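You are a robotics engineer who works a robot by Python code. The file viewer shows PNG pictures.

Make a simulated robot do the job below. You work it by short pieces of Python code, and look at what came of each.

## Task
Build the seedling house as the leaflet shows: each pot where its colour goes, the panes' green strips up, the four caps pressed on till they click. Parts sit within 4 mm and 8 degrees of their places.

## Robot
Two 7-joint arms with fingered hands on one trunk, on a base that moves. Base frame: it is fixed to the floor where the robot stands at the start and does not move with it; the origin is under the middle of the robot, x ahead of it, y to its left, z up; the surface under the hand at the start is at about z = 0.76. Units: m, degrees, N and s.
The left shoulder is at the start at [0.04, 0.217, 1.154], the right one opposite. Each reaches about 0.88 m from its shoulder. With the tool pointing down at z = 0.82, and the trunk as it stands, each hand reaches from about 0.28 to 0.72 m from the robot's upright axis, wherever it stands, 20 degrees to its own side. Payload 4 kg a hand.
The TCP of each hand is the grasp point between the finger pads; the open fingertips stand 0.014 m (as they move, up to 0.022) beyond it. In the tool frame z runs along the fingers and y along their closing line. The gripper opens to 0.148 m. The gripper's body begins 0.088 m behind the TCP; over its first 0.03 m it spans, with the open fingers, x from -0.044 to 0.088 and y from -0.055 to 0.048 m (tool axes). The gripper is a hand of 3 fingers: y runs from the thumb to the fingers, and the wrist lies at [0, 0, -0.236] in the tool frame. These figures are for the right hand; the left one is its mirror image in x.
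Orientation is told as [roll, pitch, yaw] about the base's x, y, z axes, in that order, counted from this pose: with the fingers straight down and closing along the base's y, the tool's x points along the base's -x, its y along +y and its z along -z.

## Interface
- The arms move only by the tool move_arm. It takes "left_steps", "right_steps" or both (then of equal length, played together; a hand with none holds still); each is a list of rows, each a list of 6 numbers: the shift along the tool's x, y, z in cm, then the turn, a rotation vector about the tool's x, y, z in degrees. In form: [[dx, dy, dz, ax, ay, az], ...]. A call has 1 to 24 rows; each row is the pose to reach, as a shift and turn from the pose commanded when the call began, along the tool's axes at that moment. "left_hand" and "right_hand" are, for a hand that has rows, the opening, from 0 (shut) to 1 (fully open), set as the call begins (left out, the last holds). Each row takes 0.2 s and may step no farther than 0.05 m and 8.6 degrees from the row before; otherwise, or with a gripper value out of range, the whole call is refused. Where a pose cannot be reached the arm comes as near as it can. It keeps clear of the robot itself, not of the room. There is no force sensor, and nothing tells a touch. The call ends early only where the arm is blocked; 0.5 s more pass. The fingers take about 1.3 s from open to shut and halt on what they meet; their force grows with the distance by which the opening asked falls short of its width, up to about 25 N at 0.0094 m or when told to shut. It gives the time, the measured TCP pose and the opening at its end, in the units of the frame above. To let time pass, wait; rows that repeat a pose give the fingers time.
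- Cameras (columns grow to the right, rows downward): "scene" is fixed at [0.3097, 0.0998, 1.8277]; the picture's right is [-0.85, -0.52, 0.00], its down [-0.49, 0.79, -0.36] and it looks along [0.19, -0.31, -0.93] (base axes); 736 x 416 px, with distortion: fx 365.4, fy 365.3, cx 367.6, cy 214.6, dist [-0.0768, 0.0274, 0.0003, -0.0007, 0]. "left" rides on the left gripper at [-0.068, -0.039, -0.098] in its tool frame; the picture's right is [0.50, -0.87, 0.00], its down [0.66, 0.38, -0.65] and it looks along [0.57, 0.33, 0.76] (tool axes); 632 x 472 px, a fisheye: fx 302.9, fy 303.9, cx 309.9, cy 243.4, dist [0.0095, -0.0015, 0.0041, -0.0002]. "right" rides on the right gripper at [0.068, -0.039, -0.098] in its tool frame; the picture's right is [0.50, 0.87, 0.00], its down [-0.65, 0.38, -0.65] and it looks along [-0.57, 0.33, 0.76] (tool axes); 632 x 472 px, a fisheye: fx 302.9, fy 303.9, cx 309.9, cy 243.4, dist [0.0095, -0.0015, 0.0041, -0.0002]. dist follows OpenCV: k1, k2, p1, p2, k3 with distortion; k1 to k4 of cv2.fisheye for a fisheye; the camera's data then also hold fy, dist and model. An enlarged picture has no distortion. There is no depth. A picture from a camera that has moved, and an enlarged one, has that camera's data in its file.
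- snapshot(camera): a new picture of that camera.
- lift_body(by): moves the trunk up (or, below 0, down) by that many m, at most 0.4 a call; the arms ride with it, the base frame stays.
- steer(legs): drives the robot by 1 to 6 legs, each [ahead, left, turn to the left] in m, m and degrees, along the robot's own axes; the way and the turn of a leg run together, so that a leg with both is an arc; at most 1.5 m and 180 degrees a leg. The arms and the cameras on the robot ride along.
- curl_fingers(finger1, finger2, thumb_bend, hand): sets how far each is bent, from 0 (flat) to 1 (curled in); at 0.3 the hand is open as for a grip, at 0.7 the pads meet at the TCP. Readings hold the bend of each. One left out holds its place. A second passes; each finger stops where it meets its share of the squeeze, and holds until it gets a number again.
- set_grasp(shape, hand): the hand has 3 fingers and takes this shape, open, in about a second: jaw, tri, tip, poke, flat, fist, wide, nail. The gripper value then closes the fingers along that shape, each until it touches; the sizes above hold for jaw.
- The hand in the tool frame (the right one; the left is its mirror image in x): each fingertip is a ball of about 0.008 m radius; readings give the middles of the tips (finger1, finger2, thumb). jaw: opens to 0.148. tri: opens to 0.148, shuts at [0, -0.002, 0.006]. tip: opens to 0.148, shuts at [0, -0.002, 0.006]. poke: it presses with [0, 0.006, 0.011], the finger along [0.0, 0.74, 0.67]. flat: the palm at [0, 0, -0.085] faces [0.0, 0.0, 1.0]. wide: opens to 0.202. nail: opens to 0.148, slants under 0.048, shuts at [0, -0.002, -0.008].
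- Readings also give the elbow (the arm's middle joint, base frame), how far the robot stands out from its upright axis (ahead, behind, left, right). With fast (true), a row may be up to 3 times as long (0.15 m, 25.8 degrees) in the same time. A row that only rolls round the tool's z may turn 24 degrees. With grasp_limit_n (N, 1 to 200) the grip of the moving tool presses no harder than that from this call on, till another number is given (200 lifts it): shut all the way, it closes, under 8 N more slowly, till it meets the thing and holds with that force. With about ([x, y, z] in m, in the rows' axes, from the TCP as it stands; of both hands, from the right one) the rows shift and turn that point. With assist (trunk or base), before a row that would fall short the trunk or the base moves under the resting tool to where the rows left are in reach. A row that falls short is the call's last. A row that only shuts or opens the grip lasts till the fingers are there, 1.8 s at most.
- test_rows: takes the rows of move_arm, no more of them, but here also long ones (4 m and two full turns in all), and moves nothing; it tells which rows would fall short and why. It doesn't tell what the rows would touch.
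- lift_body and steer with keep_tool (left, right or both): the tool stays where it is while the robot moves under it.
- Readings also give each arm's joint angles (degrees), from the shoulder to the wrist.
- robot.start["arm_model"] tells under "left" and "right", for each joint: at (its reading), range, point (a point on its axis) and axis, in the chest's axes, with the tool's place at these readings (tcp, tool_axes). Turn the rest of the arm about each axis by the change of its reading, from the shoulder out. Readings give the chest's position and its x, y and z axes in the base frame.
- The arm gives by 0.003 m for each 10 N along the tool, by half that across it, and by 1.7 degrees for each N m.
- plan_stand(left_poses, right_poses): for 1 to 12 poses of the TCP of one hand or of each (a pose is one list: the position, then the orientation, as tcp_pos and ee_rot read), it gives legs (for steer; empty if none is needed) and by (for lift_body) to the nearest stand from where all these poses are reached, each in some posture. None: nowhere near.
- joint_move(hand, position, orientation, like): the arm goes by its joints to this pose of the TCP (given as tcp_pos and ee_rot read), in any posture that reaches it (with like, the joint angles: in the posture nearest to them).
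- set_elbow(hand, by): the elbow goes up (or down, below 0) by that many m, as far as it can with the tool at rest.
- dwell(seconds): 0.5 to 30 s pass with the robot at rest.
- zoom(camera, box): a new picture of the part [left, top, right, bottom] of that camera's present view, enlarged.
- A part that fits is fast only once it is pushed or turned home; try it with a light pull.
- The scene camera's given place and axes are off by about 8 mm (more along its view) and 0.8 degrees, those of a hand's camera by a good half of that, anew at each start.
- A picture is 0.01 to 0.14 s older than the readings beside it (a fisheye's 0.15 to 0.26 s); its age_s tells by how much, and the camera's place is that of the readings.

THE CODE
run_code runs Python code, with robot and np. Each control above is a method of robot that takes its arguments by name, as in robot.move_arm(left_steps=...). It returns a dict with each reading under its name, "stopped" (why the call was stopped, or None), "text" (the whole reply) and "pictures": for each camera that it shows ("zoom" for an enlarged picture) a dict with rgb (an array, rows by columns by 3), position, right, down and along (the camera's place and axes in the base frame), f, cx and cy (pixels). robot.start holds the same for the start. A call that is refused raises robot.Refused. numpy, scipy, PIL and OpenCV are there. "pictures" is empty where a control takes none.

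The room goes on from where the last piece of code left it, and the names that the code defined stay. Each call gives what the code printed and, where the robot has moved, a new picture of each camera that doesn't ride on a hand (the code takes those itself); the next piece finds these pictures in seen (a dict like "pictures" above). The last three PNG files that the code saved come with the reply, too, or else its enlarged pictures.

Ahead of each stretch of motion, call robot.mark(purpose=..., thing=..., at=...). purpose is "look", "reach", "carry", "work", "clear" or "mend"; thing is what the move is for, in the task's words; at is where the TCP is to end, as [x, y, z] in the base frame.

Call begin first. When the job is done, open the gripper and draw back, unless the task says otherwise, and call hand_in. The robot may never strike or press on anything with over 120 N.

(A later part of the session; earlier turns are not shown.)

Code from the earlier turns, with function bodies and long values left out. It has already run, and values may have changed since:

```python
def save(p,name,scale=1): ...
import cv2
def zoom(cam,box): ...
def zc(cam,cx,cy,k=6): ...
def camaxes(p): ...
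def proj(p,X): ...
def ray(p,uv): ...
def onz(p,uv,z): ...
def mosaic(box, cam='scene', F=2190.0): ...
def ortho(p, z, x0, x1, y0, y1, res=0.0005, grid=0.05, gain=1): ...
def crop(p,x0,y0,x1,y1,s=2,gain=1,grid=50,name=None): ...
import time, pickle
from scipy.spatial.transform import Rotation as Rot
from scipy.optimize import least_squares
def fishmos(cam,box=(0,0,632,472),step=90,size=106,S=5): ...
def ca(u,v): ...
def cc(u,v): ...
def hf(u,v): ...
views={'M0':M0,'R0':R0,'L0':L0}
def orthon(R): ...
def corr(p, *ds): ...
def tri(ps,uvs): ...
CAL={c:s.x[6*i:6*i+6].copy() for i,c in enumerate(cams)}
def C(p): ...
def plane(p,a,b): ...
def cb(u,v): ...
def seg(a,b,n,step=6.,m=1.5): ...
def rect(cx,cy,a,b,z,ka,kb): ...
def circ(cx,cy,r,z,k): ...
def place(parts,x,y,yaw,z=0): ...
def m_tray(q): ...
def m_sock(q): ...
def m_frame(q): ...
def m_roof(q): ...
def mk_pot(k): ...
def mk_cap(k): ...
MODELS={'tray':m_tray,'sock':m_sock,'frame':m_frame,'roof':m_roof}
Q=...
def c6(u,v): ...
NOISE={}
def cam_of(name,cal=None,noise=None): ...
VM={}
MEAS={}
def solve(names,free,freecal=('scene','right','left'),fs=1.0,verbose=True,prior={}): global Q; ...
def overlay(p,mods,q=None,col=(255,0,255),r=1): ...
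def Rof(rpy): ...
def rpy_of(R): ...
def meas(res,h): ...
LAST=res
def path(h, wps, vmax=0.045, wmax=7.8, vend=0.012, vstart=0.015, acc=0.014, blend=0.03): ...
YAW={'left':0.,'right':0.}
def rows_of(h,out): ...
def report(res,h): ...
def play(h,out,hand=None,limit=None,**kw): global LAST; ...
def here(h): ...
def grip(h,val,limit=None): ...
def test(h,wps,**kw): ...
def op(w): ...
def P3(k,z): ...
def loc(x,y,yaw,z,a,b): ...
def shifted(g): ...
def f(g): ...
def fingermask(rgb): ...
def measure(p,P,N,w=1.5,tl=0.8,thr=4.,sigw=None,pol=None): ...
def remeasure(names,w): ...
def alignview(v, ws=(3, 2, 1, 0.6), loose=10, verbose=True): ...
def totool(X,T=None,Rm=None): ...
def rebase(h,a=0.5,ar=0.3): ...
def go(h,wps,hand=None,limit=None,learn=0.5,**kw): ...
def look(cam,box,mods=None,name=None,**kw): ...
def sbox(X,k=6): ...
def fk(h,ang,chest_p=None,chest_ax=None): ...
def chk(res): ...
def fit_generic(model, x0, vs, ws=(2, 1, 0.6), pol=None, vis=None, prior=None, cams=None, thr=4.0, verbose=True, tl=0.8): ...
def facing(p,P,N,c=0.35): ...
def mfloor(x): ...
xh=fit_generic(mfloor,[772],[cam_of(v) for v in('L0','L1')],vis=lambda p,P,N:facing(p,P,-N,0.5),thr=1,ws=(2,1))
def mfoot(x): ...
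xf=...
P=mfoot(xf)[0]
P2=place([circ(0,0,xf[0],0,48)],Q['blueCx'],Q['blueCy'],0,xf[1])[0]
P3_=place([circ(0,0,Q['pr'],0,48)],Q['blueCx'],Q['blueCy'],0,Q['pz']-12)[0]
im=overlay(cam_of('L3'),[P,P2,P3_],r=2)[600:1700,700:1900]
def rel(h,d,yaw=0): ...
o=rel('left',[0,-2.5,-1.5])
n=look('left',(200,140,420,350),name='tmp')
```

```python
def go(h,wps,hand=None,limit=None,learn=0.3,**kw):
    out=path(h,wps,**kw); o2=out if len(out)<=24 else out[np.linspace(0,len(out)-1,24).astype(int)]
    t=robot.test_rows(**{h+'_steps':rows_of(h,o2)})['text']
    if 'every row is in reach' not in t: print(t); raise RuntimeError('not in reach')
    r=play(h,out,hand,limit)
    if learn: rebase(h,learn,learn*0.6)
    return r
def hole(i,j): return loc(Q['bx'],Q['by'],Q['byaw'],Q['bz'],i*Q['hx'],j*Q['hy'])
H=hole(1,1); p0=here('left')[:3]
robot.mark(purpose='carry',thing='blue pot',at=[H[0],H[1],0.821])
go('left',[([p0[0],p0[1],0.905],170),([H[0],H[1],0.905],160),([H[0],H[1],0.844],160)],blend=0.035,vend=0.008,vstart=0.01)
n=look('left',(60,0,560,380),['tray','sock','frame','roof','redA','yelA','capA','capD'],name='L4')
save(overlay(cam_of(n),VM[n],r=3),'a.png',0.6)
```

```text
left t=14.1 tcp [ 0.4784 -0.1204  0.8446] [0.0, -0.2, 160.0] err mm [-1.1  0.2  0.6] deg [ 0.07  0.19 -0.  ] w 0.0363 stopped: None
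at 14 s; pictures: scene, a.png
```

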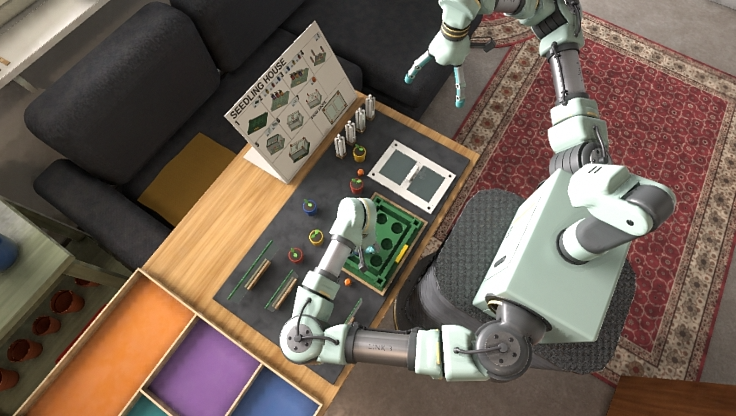

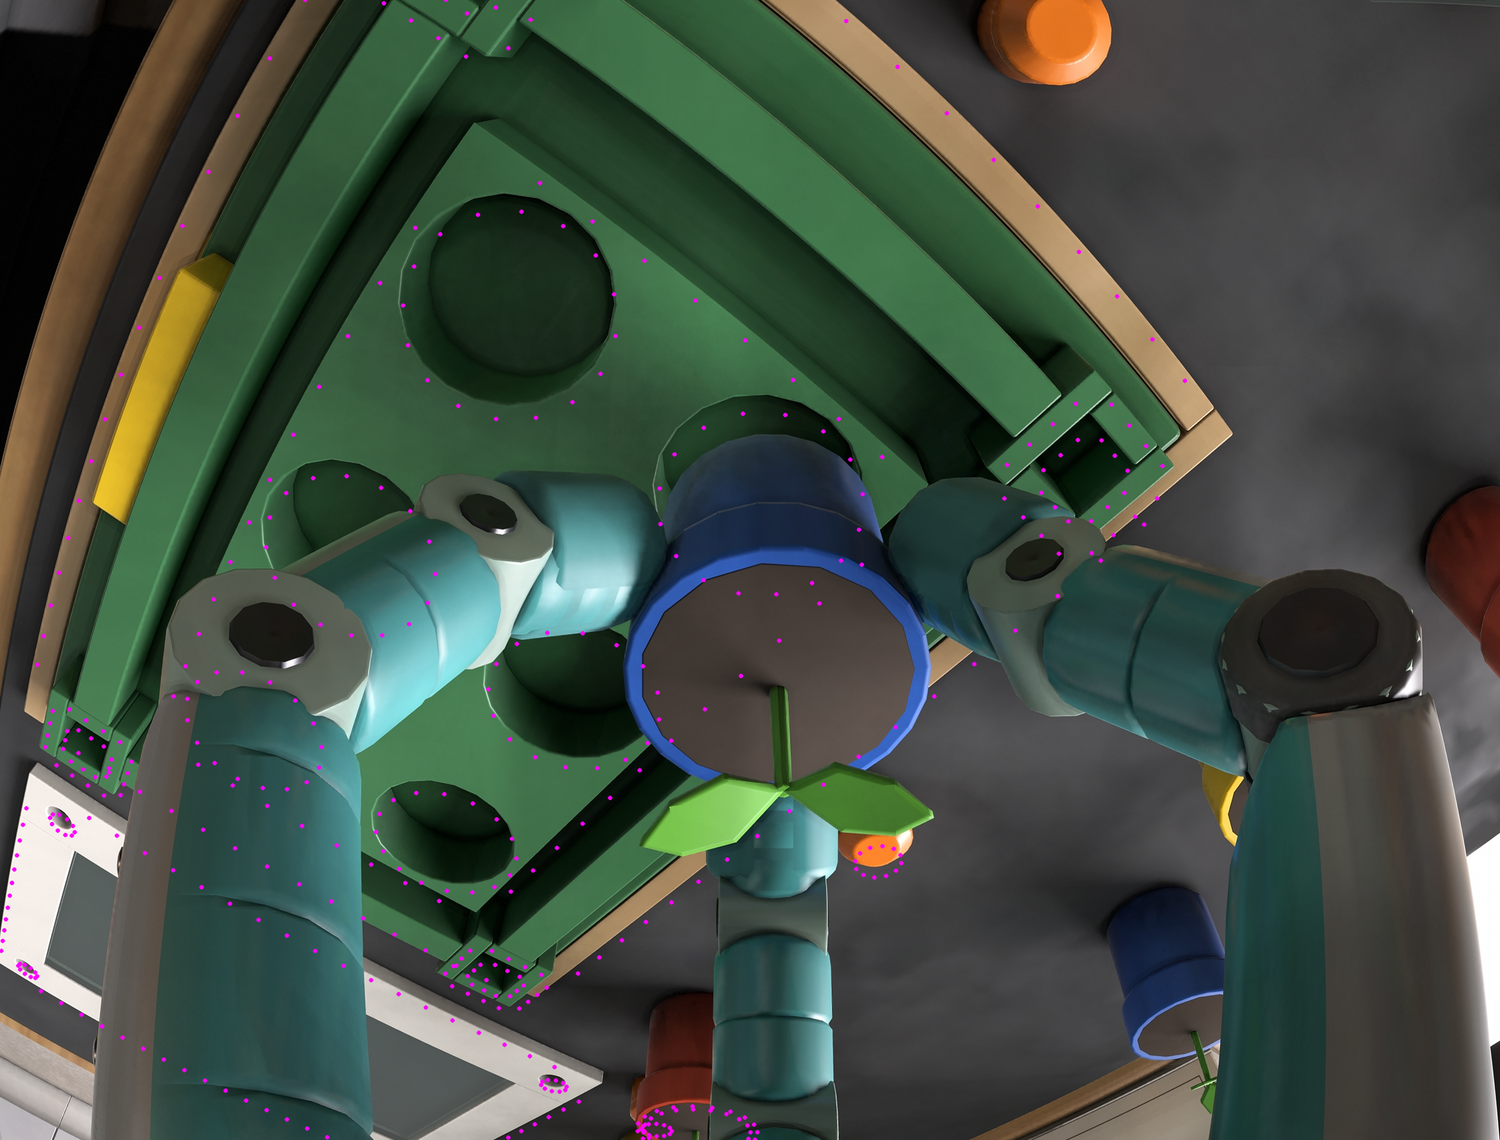

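```python
def coarse(v,rng=5.,mods=None):
    # search the view's shift on an edge map
    p0=views[v]; g=cv2.GaussianBlur(p0['rgb'].astype(np.float32),(0,0),2.5)
    gx=cv2.Sobel(g,cv2.CV_32F,1,0);gy=cv2.Sobel(g,cv2.CV_32F,0,1); fm=cv2.dilate(fingermask(p0['rgb']).astype(np.uint8),np.ones((9,9)))>0
    gx[fm]=0;gy[fm]=0
    PN=[MODELS[k](Q) for k in (mods or VM[v])];P=np.vstack([a[0] for a in PN]);N=np.vstack([a[1] for a in PN])
    p=corr(p0,CAL[p0['cam']]);u=proj(p,P);H_,W_=g.shape[:2];ok=(u[:,0]>40)&(u[:,0]<W_-40)&(u[:,1]>40)&(u[:,1]<H_-40);P=P[ok];N=N[ok];u=u[ok]
    T=np.cross(N,[0,0,1.]) if N.shape[1]==3 else N[:,3:]
    t=proj(p,P+T*1e-3)-u;t/=np.linalg.norm(t,axis=1)[:,None];nn=np.c_[-t[:,1],t[:,0]]
    R=camaxes(p);Jm=[proj(p,P-R[k]*1e-3)-u for k in range(3)];best=(-1,None)
    gr=np.arange(-rng,rng+.01,0.5)
    for a in gr:
        for b in gr:
            for c in gr[::2]:
                uu=np.round(u+a*Jm[0]+b*Jm[1]+c*Jm[2]).astype(int);x=np.clip(uu[:,0],0,W_-1);y=np.clip(uu[:,1],0,H_-1)
                sc=np.minimum(np.abs(gx[y,x]*nn[:,:1]+gy[y,x]*nn[:,1:]).max(1),25).sum()
                if sc>best[0]: best=(sc,(a,b,c))
    NOISE[v]=np.r_[best[1],0,0,0]; return best
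def locate(v,**kw):
    coarse(v,**kw); alignview(v,ws=(1.5,1,.6)); print('  true - read (world mm)',(orthon(camaxes(views[v])).T@NOISE[v][:3]).round(2))
def xf6(P,N,x):
    R=Rot.from_euler('xyz',x[3:6],degrees=True).as_matrix()
    if N.shape[1]==3: N=np.c_[N,np.cross(N,[0,0,1.])]
    return (P@R.T+x[:3])/1000,np.c_[N[:,:3]@R.T,N[:,3:]@R.T]
PH=Q['pz']-769.53
def potmodel(x):
    parts=[circ(0,0,Q['pri'],0,32),circ(0,0,Q['pr'],0,32),circ(0,0,Q['pr'],-12,32),circ(0,0,17.4,-PH,48)]
    return xf6(np.vstack([a[0] for a in parts]),np.vstack([a[1] for a in parts]),np.r_[x,0])
def potvis(p,P,N): return np.r_[np.ones(64,bool),facing(p,P[64:],N[64:],0.45)]
def truetool(v):
    # tool pose implied by the located camera
    p1=corr(views[v],CAL[views[v]['cam']]);p2=cam_of(v);T,R=views[v]['tool']
    D=camaxes(p2).T@camaxes(p1); return np.array(p2['position'])+D@(T-np.array(p1['position'])),D@R
def fitpot(v,off=(0,0,0)):
    p=cam_of(v);T,R=truetool(v)
    x0=np.r_[T*1000+R@np.array(off),0,0]
    x=fit_generic(potmodel,x0,[p],ws=(2.5,1.5,1,.6),pol=np.r_[np.ones(32),-np.ones(32),np.zeros(80)],vis=potvis,thr=1.5,prior=[5,5,5,3,3])
    print('pot top in tool',((x[:3]-T*1000)@R).round(2))
    foot=x[:3]+Rot.from_euler('xy',x[3:5],degrees=True).apply([0,0,-PH]); return x,foot
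locate('L4'); x,foot=fitpot('L4'); print(foot,hole(1,1)*1000)
im=overlay(cam_of('L4'),VM['L4']+[potmodel(x)[0]],r=2); save(im[200:1500,600:2100],'a.png')
```

```text
L4 offset [0.33 2.9  0.82 0.02 0.03 0.06] n 293 med 0.55 inl 0.89
  true - read (world mm) [ 2.01 -1.88  1.26]
fit [ 481.38 -119.19  846.9    -0.56    0.58] sd [0.06 0.06 0.11 0.13 0.22] n [74] med 0.46 inl 0.86
pot top in tool [-0.16 -3.15 -1.07]
[ 480.968  -119.5887  805.7935] [ 479.493  -120.5959  790.6837]
at 14 s; pictures: a.png
```

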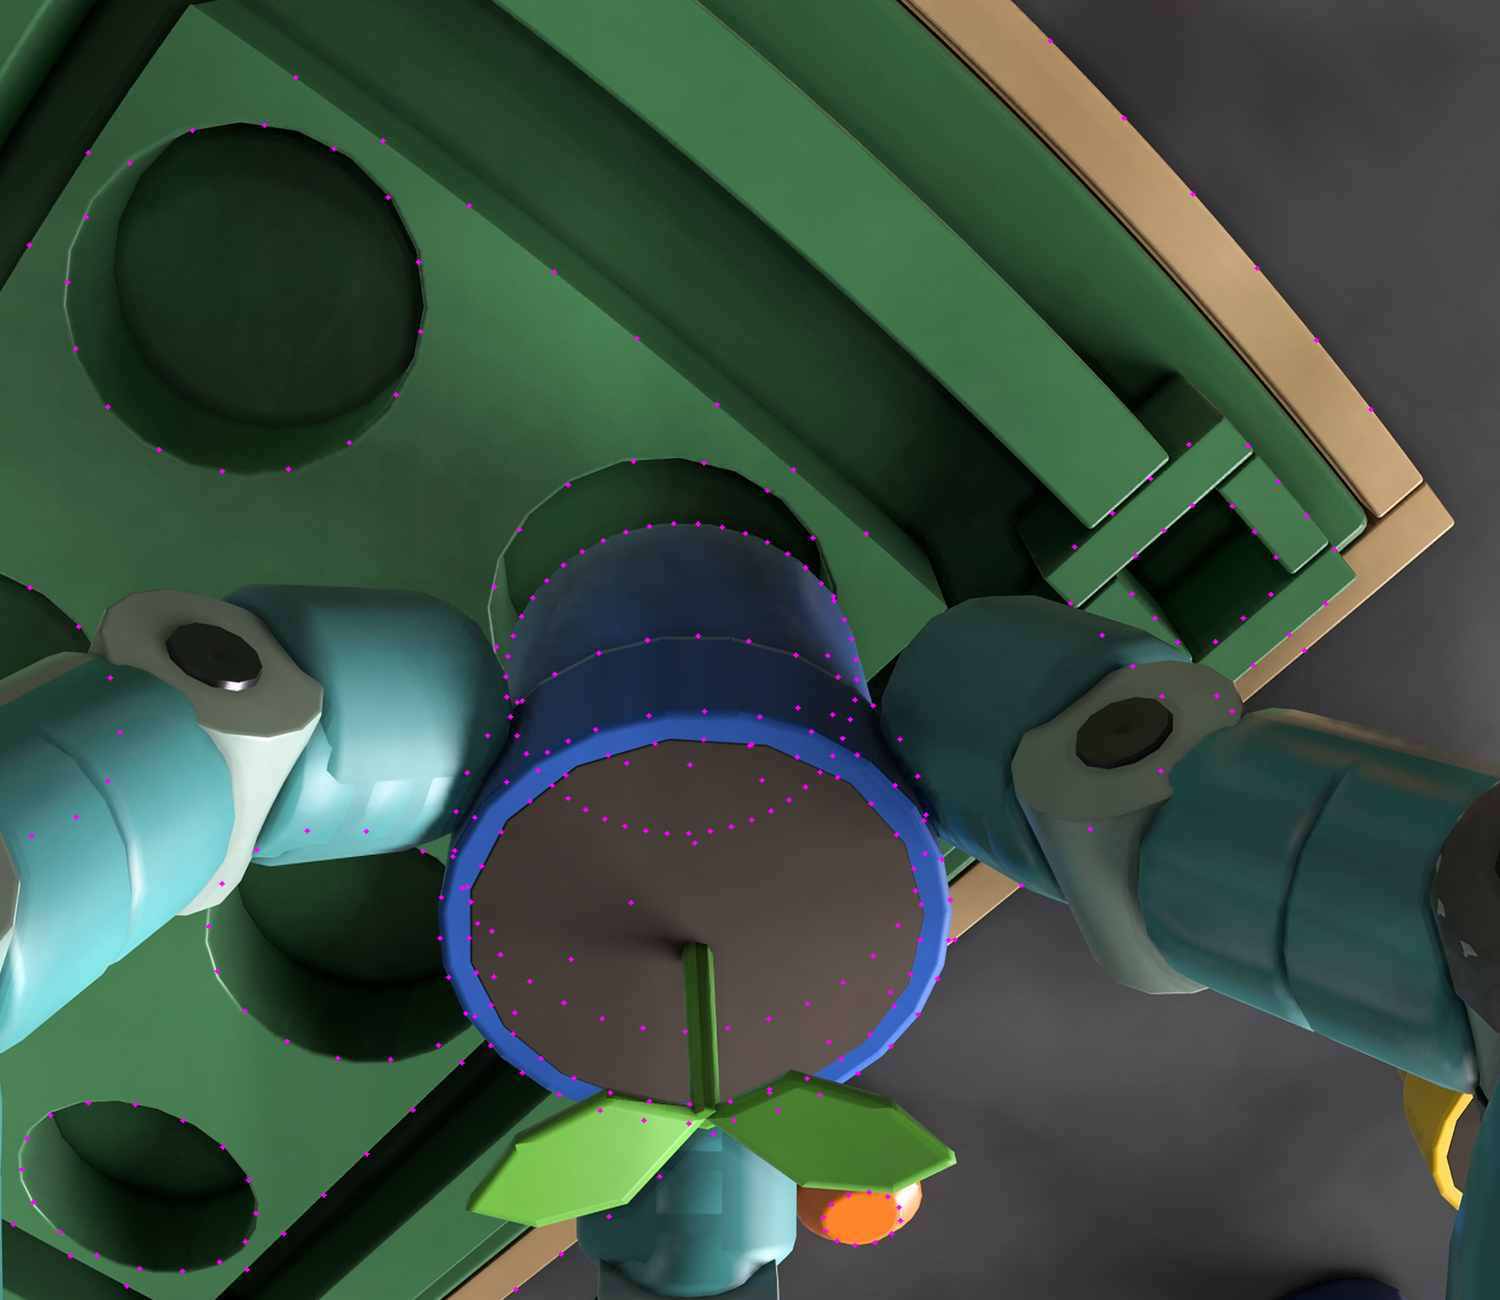

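```python
print(LAST['left_fingertips'])
def mmat(x):  # far edge and right edge of the mat's top
    a=np.array([x[0],x[1],x[3]]);c,s=np.cos(np.radians(x[2])),np.sin(np.radians(x[2]));ex=np.array([c,s,0]);ey=np.array([-s,c,0])
    t=np.linspace(10,600,60)[:,None];t2=np.linspace(10,380,40)[:,None]
    return np.vstack([a+ey*t,a-ex*t2])/1000,np.vstack([np.tile(ex,(60,1)),np.tile(-ey,(40,1))])
X=tri([cam_of('M0'),cam_of('R1')],[cb(580,241),c6(248,613)])*1000;print(X)
xm=fit_generic(mmat,[X[0],X[1],-0.86,X[2]],[cam_of(v) for v in('M0','R0','R1','L1','L2','L3')],pol=np.ones(100))
```

```text
[[-0.0213, 0.012, 0.0053], [0.0219, 0.0109, 0.0066], [0.0, -0.0254, 0.0061]]
[ 761.4096 -592.4806  761.0633]
fit [ 761.68 -593.21   -0.88  765.78] sd [0.06 0.05 0.01 0.06] n [81, 77, 85, 13, 79, 42] med 0.72 inl 0.78
at 14 s; pictures: none, as the robot has not moved
```

```python
def down(h,dxy,dz,yaw=0,first=3.,v=6.,tilt=None):
    # correct sideways during the first mm, then straight down (mm)
    o=here(h); rows=[]
    a=o.copy(); a[:2]+=np.array(dxy)/1000; a[5]+=yaw
    if tilt is not None: a[3:5]+=tilt
    k=max(1,int(np.ceil((dz-first)/v)))
    b=a.copy(); b[2]-=first/1000; rows.append(b)
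    for z in np.linspace(first,dz,k+1)[1:]:
        b=a.copy(); b[2]-=z/1000; rows.append(b)
    return play(h,np.array(rows))
d=hole(1,1)[:2]*1000-foot[:2]
down('left',d,x[2]-821.0)
n=look('left',(100,60,520,380),['tray','sock','frame','roof','capA'],name='L5')
locate(n); x,foot=fitpot(n,(0,-3,-1)); print(foot,hole(1,1)*1000,LAST['left_fingertips'])
save(overlay(cam_of(n),VM[n],r=2),'a.png',0.6)
```

```text
left t=15.4 tcp [ 0.4774 -0.1231  0.8182] [0.1, -0.2, 160.1] err mm [-0.3 -1.6 -0.1] deg [-0.04  0.19  0.1 ] w 0.0363 stopped: None
L5 offset [ 0.07  4.43 -0.15 -0.04 -0.    0.15] n 176 med 0.58 inl 0.86
  true - read (world mm) [ 2.17 -2.44  2.99]
fit [ 480.87 -121.74  822.65   -1.7     0.03] sd [0.1  0.07 0.17 0.19 0.2 ] n [78] med 1.07 inl 0.74
pot top in tool [-0.16 -4.03 -1.42]
[ 480.8478 -122.9632  781.562 ] [ 479.493  -120.5959  790.6837] [[-0.0213, 0.012, 0.0053], [0.0219, 0.0109, 0.0066], [-0.0001, -0.0255, 0.0047]]
at 15 s; pictures: scene, a.png
```

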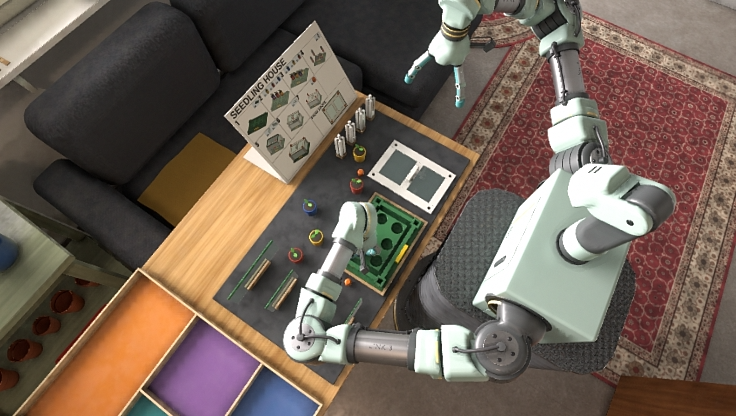

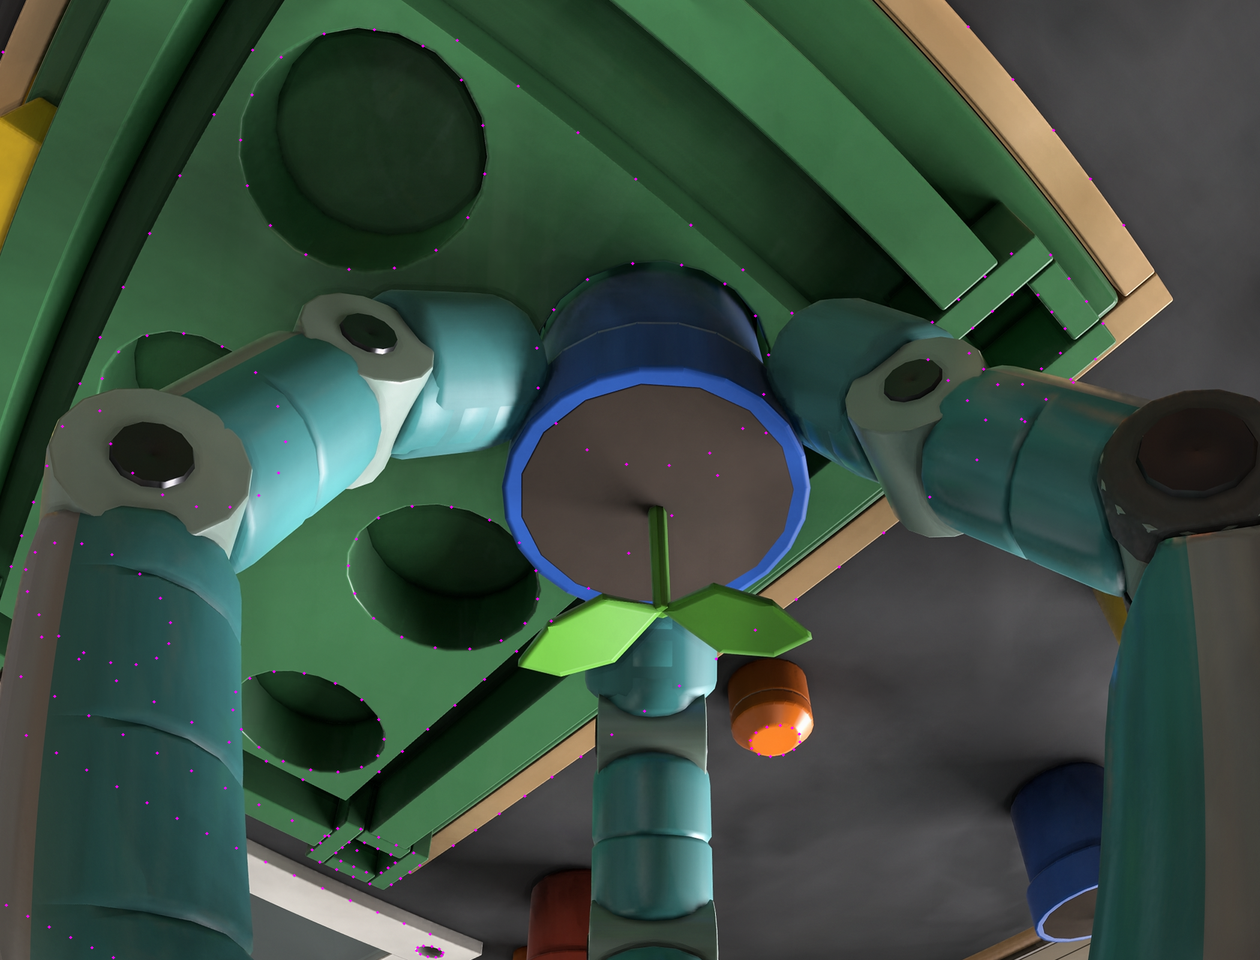

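```python
robot.mark(purpose='clear',thing='blue pot',at=[0.628,-0.009,0.885])
grip('left',op(0.056))
p0=here('left')[:3]
go('left',[([p0[0],p0[1],0.89],160),([Q['redBx']/1000,Q['redBy']/1000,0.888],145)],blend=0.035,vstart=0.012)
s=look('scene',sbox([0.62,-0.33,0.8],4),['redA','yelA','capD','capA','frame'])
save(overlay(cam_of(s),VM[s]),'a.png',2)
```

```text
left t=16.6 tcp [ 0.4771 -0.1218  0.8185] [0.0, -0.2, 160.0] err mm [-0.6 -0.3  0.2] deg [0.06 0.15 0.  ] w 0.0553 stopped: None
left t=18.9 tcp [ 0.6286 -0.0091  0.887 ] [0.1, 0.0, 145.0] err mm [ 0.3 -0.5 -1. ] deg [-0.08  0.06 -0.  ] w 0.0556 stopped: None
at 19 s; pictures: scene, a.png
```

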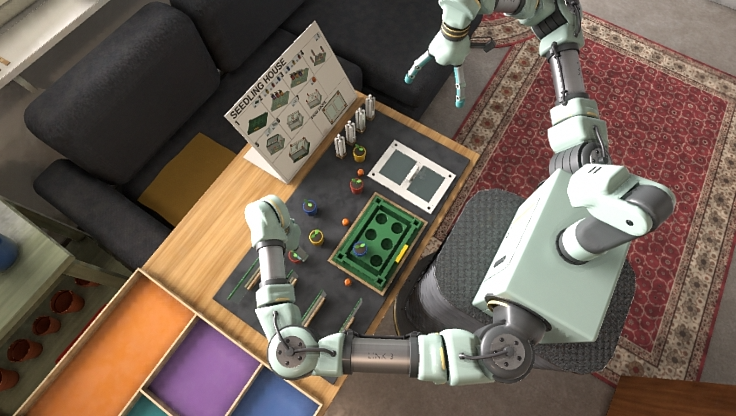

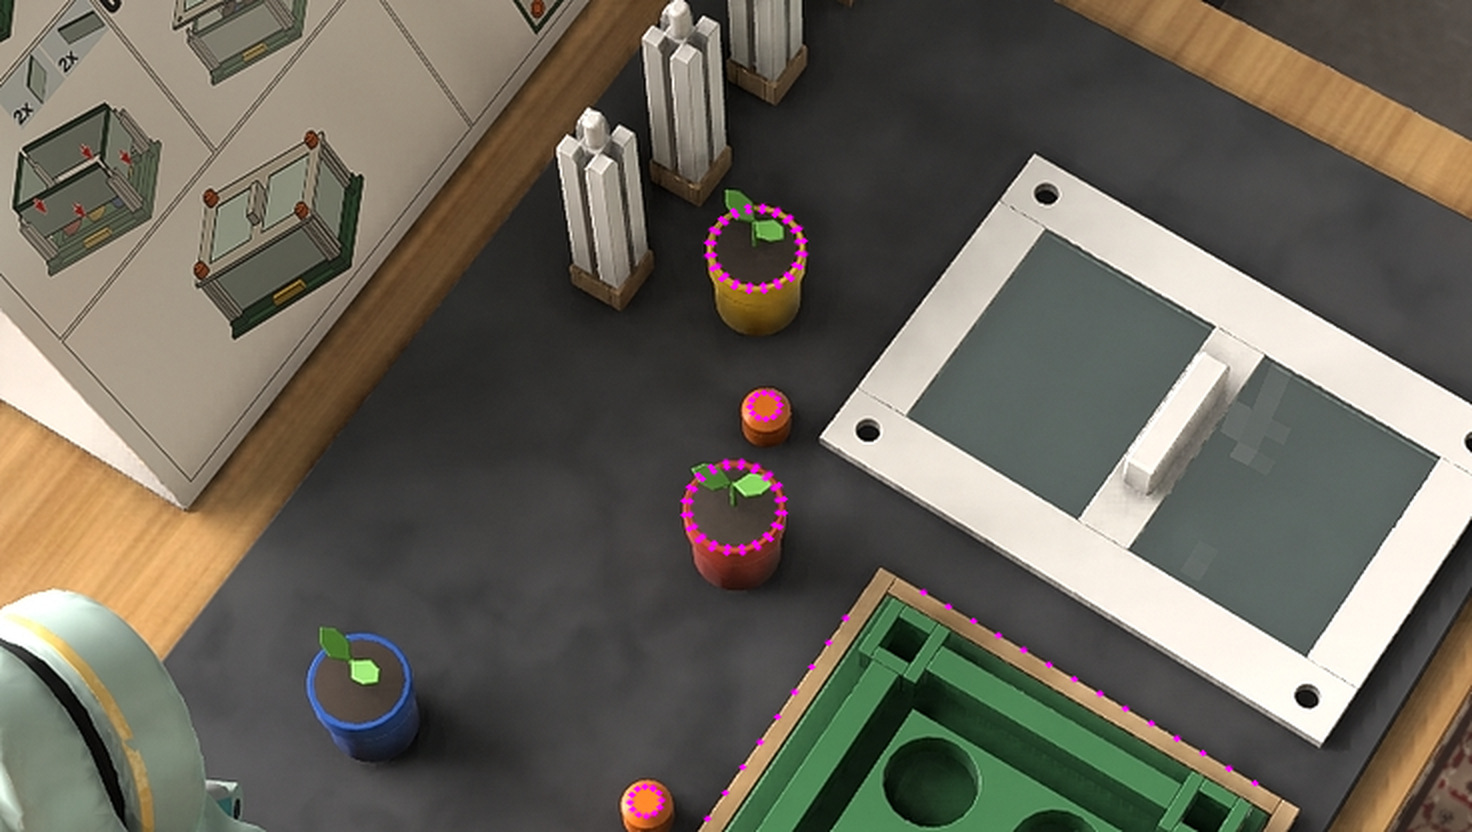

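```python
robot.mark(purpose='reach',thing='red pot',at=[0.598,-0.291,0.810])
go('right',[([0.592,-0.305,0.93],10),([Q['redAx']/1000,Q['redAy']/1000,0.868],10)],hand=op(0.056),blend=0.04)
n=look('right',(60,0,560,400),['redA','yelA','blueA','capD','capA','frame','roof','sock','tray','yelB'],name='R2'); locate(n)
save(overlay(cam_of(n),VM[n],r=3),'a.png',0.5)
n=look('left',(60,0,560,400),['redB','yelB','blueA','redA','yelA','capD','capA','capB','frame','roof','sock','tray'],name='L6'); locate(n)
save(overlay(cam_of(n),VM[n],r=3),'b.png',0.5)
```

```text
right t=22.2 tcp [ 0.5964 -0.2931  0.8669] [0.0, 0.1, 9.8] err mm [-1.9 -2.2 -1.1] deg [-0.02  0.1  -0.2 ] w 0.0554 stopped: None
R2 offset [ 2.    3.25 -0.57  0.15  0.05 -0.15] n 290 med 0.60 inl 0.89
  true - read (world mm) [0.32 2.87 2.56]
L6 offset [-1.93  1.66  0.76  0.01  0.07  0.06] n 278 med 0.47 inl 0.82
  true - read (world mm) [-1.   -2.41  0.51]
at 22 s; pictures: scene, a.png, b.png
```

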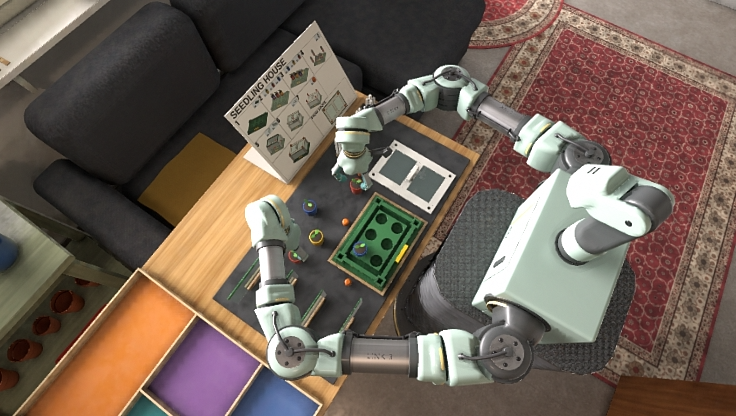

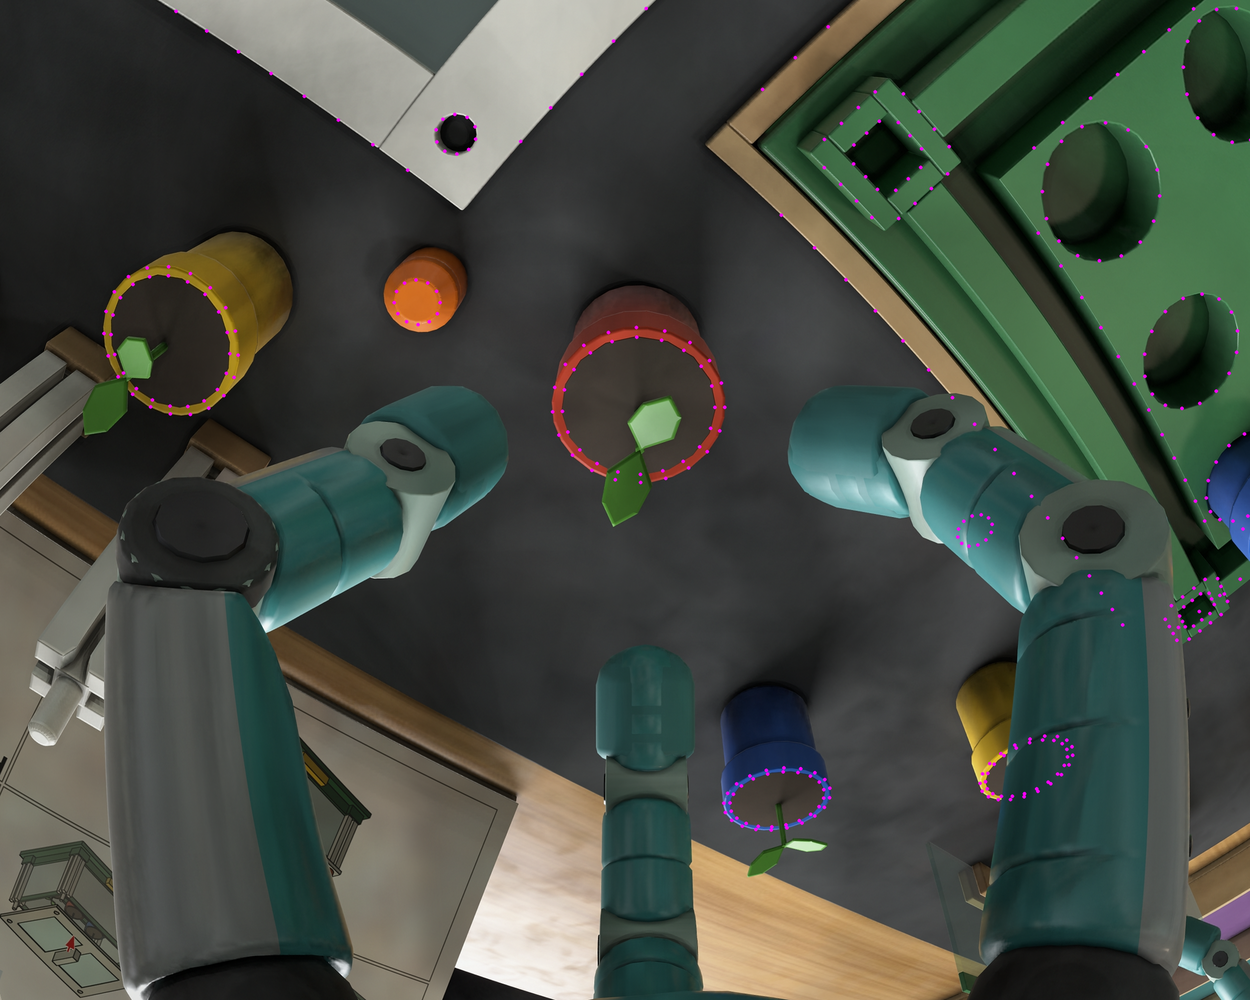

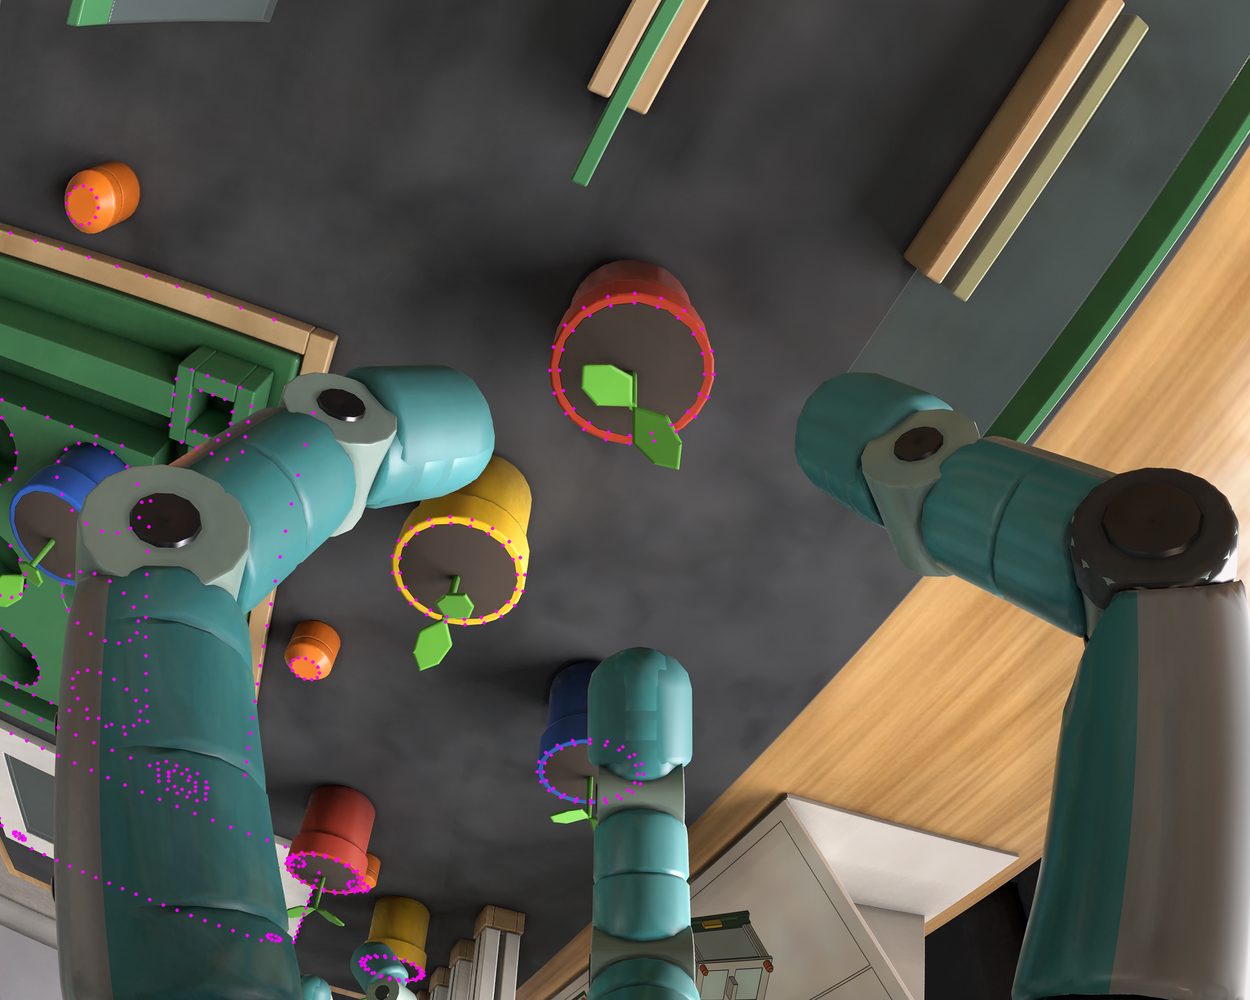

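```python
def refit(names=None,free=None,verbose=True):
    names=names or [v for v in views if VM[v]]
    for w,fs in ((0.6,1),):
        remeasure([v for v in names if v not in MEAS or True],w); solve(names,free or list(Q),fs=fs,verbose=verbose)
    for v in names:
        if v in NOISE: print(v,'true-read',(orthon(camaxes(views[v])).T@NOISE[v][:3]).round(2),np.array(views[v]['position']).round(3))
t=time.time(); refit(); print(time.time()-t)
x,foot=fitpot('L4')
```

```text
bx=449.46(0.57) by=-179.17(0.57) byaw=-1.03(0.12) bz=789.09(2.34) sz=789.04(2.34) ta=49.76(0.10) tb=81.59(0.16) hx=27.89(0.06) hy=59.74(0.12) hr=18.48(0.04) sx=67.66(0.13) sy=104.56(0.20) si=7.44(0.03) so=13.20(0.03) fx=449.33(0.57) fy=-179.19(0.57) fyaw=-1.02(0.12) fz=770.98(2.34) fa=96.45(0.18) fb=133.21(0.25) pr=19.77(0.04) pri=17.49(0.04) pz=809.15(2.33) cr=6.01(0.03) cz=783.33(2.34) rx=471.47(0.90) ry=-426.88(0.84) ryaw=-2.78(0.12) rz=770.99(2.34) ra=119.48(0.23) rb=81.63(0.16) rsx=67.72(0.14) rsy=104.59(0.20) rr=5.17(0.03) blueAx=680.25(0.49) blueAy=-154.11(0.49) blueBx=701.33(0.47) blueBy=-42.09(0.48) yelBx=608.52(0.43) yelBy=-84.84(0.43) redBx=628.04(0.44) redBy=-8.02(0.44) redAx=597.16(0.64) redAy=-291.21(0.60) yelAx=651.16(0.81) yelAy=-394.19(0.76) capAx=566.87(0.50) capAy=-177.36(0.48) capBx=460.86(0.52) capBy=-24.57(0.52) capCx=479.66(0.73) capCy=191.78(0.71) capDx=617.67(0.73) capDy=-346.54(0.69) blueCx=680.63(0.46) blueCy=-102.43(0.47)
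scene [-7.78  8.08 -7.03 -0.27  0.05  0.07] [1.28 1.37 2.66 0.05 0.07 0.11]
right [-3.    3.2   0.69  0.32 -0.24  0.18] [1.03 1.64 1.91 0.06 0.09 0.1 ]
left [-1.01  2.75  6.88  0.3  -0.06 -0.04] [0.45 1.53 1.77 0.04 0.09 0.1 ]
M0 664 med 0.33 inl 0.94 [0. 0. 0. 0. 0. 0.]
R0 658 med 0.38 inl 0.95 [ 0.37  0.29 -0.15  0.04 -0.03 -0.05]
L0 386 med 0.49 inl 0.88 [-1.68 -0.01  0.5  -0.02 -0.05  0.04]
R1 474 med 0.32 inl 0.95 [-1.95 -2.02 -0.17 -0.08 -0.03  0.17]
L1 640 med 0.41 inl 0.94 [ 2.09 -1.06  0.56 -0.11 -0.15 -0.03]
L2 258 med 0.45 inl 0.83 [-0.54 -1.38  0.32  0.06  0.05 -0.05]
S2 129 med 0.40 inl 0.93 [0. 0. 0. 0. 0. 0.]
L3 222 med 0.55 inl 0.84 [ 0.84 -0.31 -1.08  0.12  0.09 -0.11]
L4 293 med 0.44 inl 0.90 [0.41 0.77 0.29 0.02 0.02 0.03]
L5 175 med 0.48 inl 0.87 [ 0.16  2.23 -0.62 -0.04 -0.02  0.09]
S16 122 med 0.32 inl 0.87 [0. 0. 0. 0. 0. 0.]
R2 290 med 0.53 inl 0.89 [ 1.26  2.09  0.36  0.08  0.03 -0.1 ]
L6 278 med 0.46 inl 0.82 [-1.4   0.06  0.46  0.01  0.05  0.03]
R0 true-read [-0.08  0.38  0.3 ] [ 0.358 -0.343  1.198]
L0 true-read [ 0.56  1.61 -0.39] [0.64  0.065 1.198]
R1 true-read [-0.44 -2.52 -1.19] [ 0.42  -0.581  1.202]
L1 true-read [-0.66 -2.03 -1.12] [ 0.702 -0.173  1.2  ]
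L2 true-read [-0.53  0.84 -1.15] [0.698 0.033 0.983]
L3 true-read [-0.19  1.24  0.62] [ 0.62  -0.052  0.908]
L4 true-read [ 0.81 -0.32  0.29] [ 0.428 -0.06   0.941]
L5 true-read [ 0.96 -0.88  1.93] [ 0.427 -0.062  0.917]
R2 true-read [0.59 2.13 1.1 ] [ 0.537 -0.343  0.965]
L6 true-read [-1.12 -0.91 -0.31] [0.596 0.063 0.984]
6.256435871124268
fit [ 480.3  -118.51  845.51   -0.42    0.71] sd [0.06 0.06 0.11 0.13 0.21] n [74] med 0.44 inl 0.85
pot top in tool [ 0.27 -2.4  -0.66]
at 22 s; pictures: none, as the robot has not moved
```

```python
AX={'left':np.array([0.3,-1.5,0]),'right':np.zeros(3)}
def axis_at(v,h):
    T,R=truetool(v); return T*1000+R@AX[h]
T,R=truetool('R2'); print(proj(cam_of('R2'),[T+R@[0,0,0.006]])/2, T)
d=np.array([Q['redAx'],Q['redAy'],Q['pz']-0.5])-axis_at('R2','right'); print(d)
o=rel('right',d); o1=o.copy(); o1[2]+=0.035
go('right',[(o1[:3],10),(o[:3],10)],blend=0.01,vend=0.008,vstart=0.012,learn=0)
grip('right',0.0,limit=10); print(LAST['right_fingertips'])
n=look('right',(200,140,420,350),name='tmp'); save(views[n],'a.png',0.8); fitpot('tmp'); del views['tmp']
```

```text
[[644.5808 541.0171]] [ 0.5969 -0.291   0.8679]
[  0.301   -0.1894 -59.2256]
right t=23.5 tcp [ 0.5963 -0.2928  0.8098] [0.0, 0.2, 9.9] err mm [-1.7 -1.   1.4] deg [-0.03  0.2  -0.1 ] w 0.0554 stopped: None
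right t=25.3 tcp [ 0.5958 -0.2932  0.8099] [0.0, 0.2, 9.8] err mm [-2.2 -1.4  1.5] deg [-0.03  0.2  -0.2 ] w 0.0359 stopped: None
[[0.0242, 0.0123, 0.0052], [-0.0214, 0.013, 0.0051], [0.0002, -0.0241, 0.0072]]
fit [ 597.46 -290.29  808.32   -0.3     0.1 ] sd [0.07 0.06 0.12 0.13 0.13] n [81] med 0.46 inl 0.86
pot top in tool [-2.13  2.59  1.57]
at 25 s; pictures: scene, a.png
```

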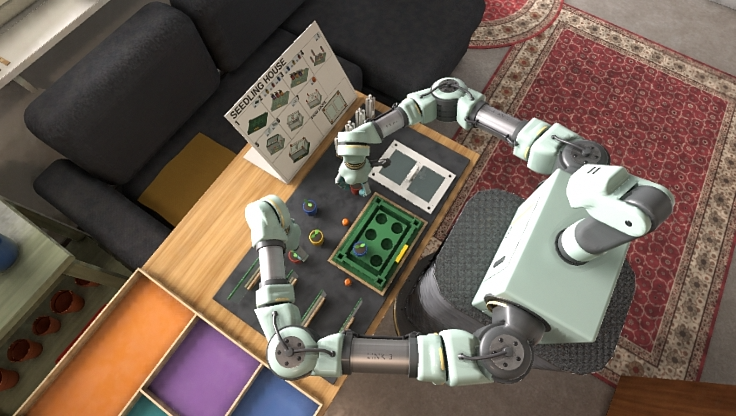

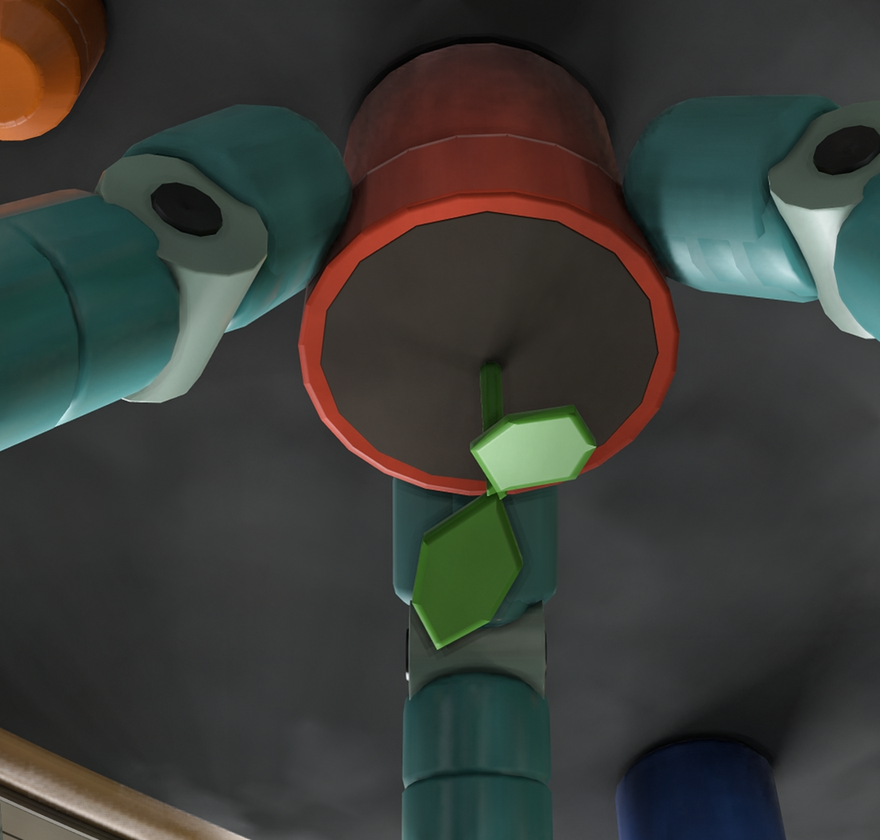

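```python
AX['right']=np.array([-3.0,1.5,0])
def carry_pot(h,key,i,j,yaw,zlift,off):
    H=hole(i,j); p0=here(h)[:3]; d=H-P3(key,'pz'); t=p0+d; t[2]=p0[2]+0.0345
    robot.mark(purpose='carry',thing={'b':'blue','r':'red','y':'yellow'}[key[0]]+' pot',at=[float(H[0]),float(H[1]),0.821])
    go(h,[([p0[0],p0[1],zlift],YAW[h]),([t[0],t[1],zlift],yaw),(t,yaw)],blend=0.03,vend=0.008,vstart=0.01,learn=0)
    n=look(h,(100,0,520,380),['tray','sock','frame','roof']); locate(n); x,foot=fitpot(n,off)
    print('foot-hole',foot-H*1000)
    save(overlay(cam_of(n),VM[n]+[potmodel(x)[0]],r=2),'a.png',0.6); return x,foot,H*1000
x,foot,H=carry_pot('right','redA',1,0,5,0.868,(-2,2.6,1.5))
```

```text
right t=27.7 tcp [ 0.4768 -0.1816  0.8428] [0.3, 0.0, 5.3] err mm [-1.4 -1.4 -0.1] deg [0.3  0.03 0.3 ] w 0.0363 stopped: None
R20 offset [ 1.14  1.52 -0.6   0.07  0.05 -0.08] n 170 med 0.42 inl 0.83
  true - read (world mm) [-0.03  1.36  1.45]
fit [ 477.27 -179.48  843.87    0.01   -0.05] sd [0.08 0.07 0.14 0.14 0.13] n [80] med 0.64 inl 0.82
pot top in tool [-0.72  0.67  0.28]
foot-hole [-0.0441  0.1957 13.6729]
at 28 s; pictures: scene, a.png
```

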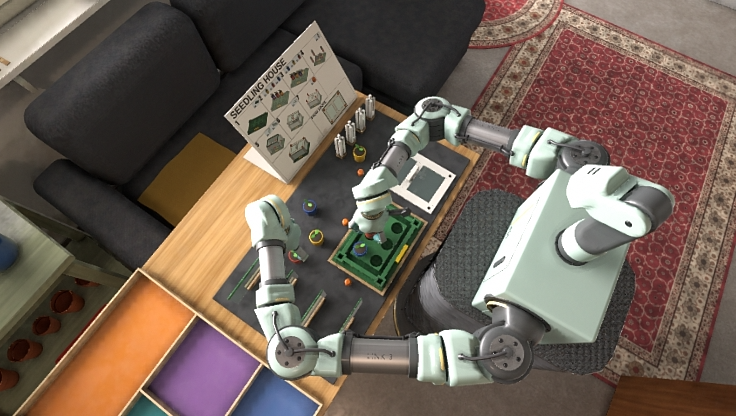

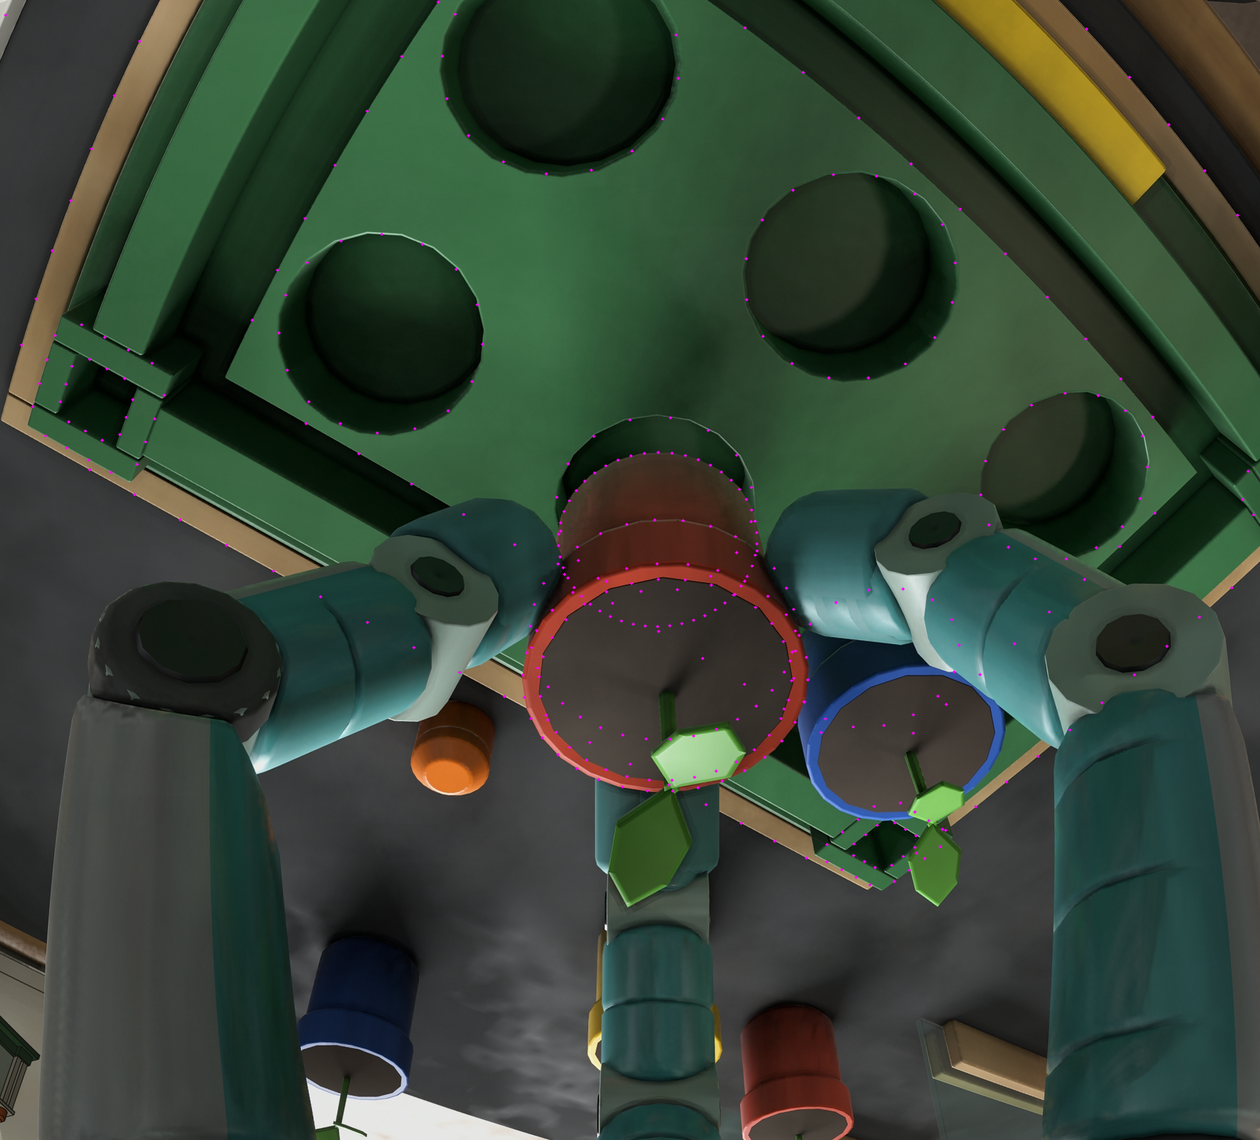

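```python
def mount(h):
    s=1 if h=='right' else -1; a=np.radians(40.85); e=np.array([-s*np.cos(np.pi/6),0.5,0]); z=np.array([0,0,1.])
    al=e*np.sin(a)+z*np.cos(a); dn=e*np.cos(a)-z*np.sin(a); return np.array([s*0.068,-0.03926,-0.098]),np.array([np.cross(dn,al),dn,al])
def truetool(v):
    p0=views[v];h=p0['cam'];m,A=mount(h)
    R=orthon(camaxes(p0)).T@A; T=np.array(p0['position'])-R@m
    p1=corr(p0,CAL[h]);p2=cam_of(v);D=camaxes(p2).T@camaxes(p1)
    return np.array(p2['position'])+D@(T-np.array(p1['position'])),D@R
print(mount('right'),mount('left'))
fitpot('L4');fitpot('R20');print(LAST['right_fingertips'])
def seated(v,i,j):
    H=hole(i,j)*1000
    return fit_generic(lambda x:place([circ(0,0,Q['pri'],0,32),circ(0,0,Q['pr'],0,32)],x[0],x[1],0,x[2]),[H[0],H[1],820],[cam_of(u) for u in v],ws=(2.5,1.5,1,.6),pol=np.r_[np.ones(32),-np.ones(32)])-[H[0],H[1],0]
s=look('scene',sbox(hole(1,1),6)); print(seated(['R20','L6'],1,1))
```

```text
(array([ 0.068 , -0.0393, -0.098 ]), array([[ 0.5   ,  0.866 ,  0.    ],
       [-0.6551,  0.3782, -0.6541],
       [-0.5665,  0.327 ,  0.7564]])) (array([-0.068 , -0.0393, -0.098 ]), array([[ 0.5   , -0.866 ,  0.    ],
       [ 0.6551,  0.3782, -0.6541],
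       [ 0.5665,  0.327 ,  0.7564]]))
fit [ 480.3  -118.51  845.51   -0.42    0.71] sd [0.06 0.06 0.11 0.13 0.21] n [74] med 0.44 inl 0.85
pot top in tool [ 0.25 -2.49 -2.16]
fit [ 477.27 -179.48  843.88    0.01   -0.05] sd [0.08 0.07 0.14 0.14 0.13] n [80] med 0.65 inl 0.82
pot top in tool [-0.43  1.72 -0.48]
[[0.0242, 0.0123, 0.0052], [-0.0214, 0.013, 0.0051], [0.0002, -0.0241, 0.0072]]
fit [ 478.3  -120.02  817.13] sd [0.04 0.03 0.03] n [55, 43] med 0.57 inl 0.81
[ -0.1208  -0.0822 817.1289]
at 28 s; pictures: 425_zoom.png
```

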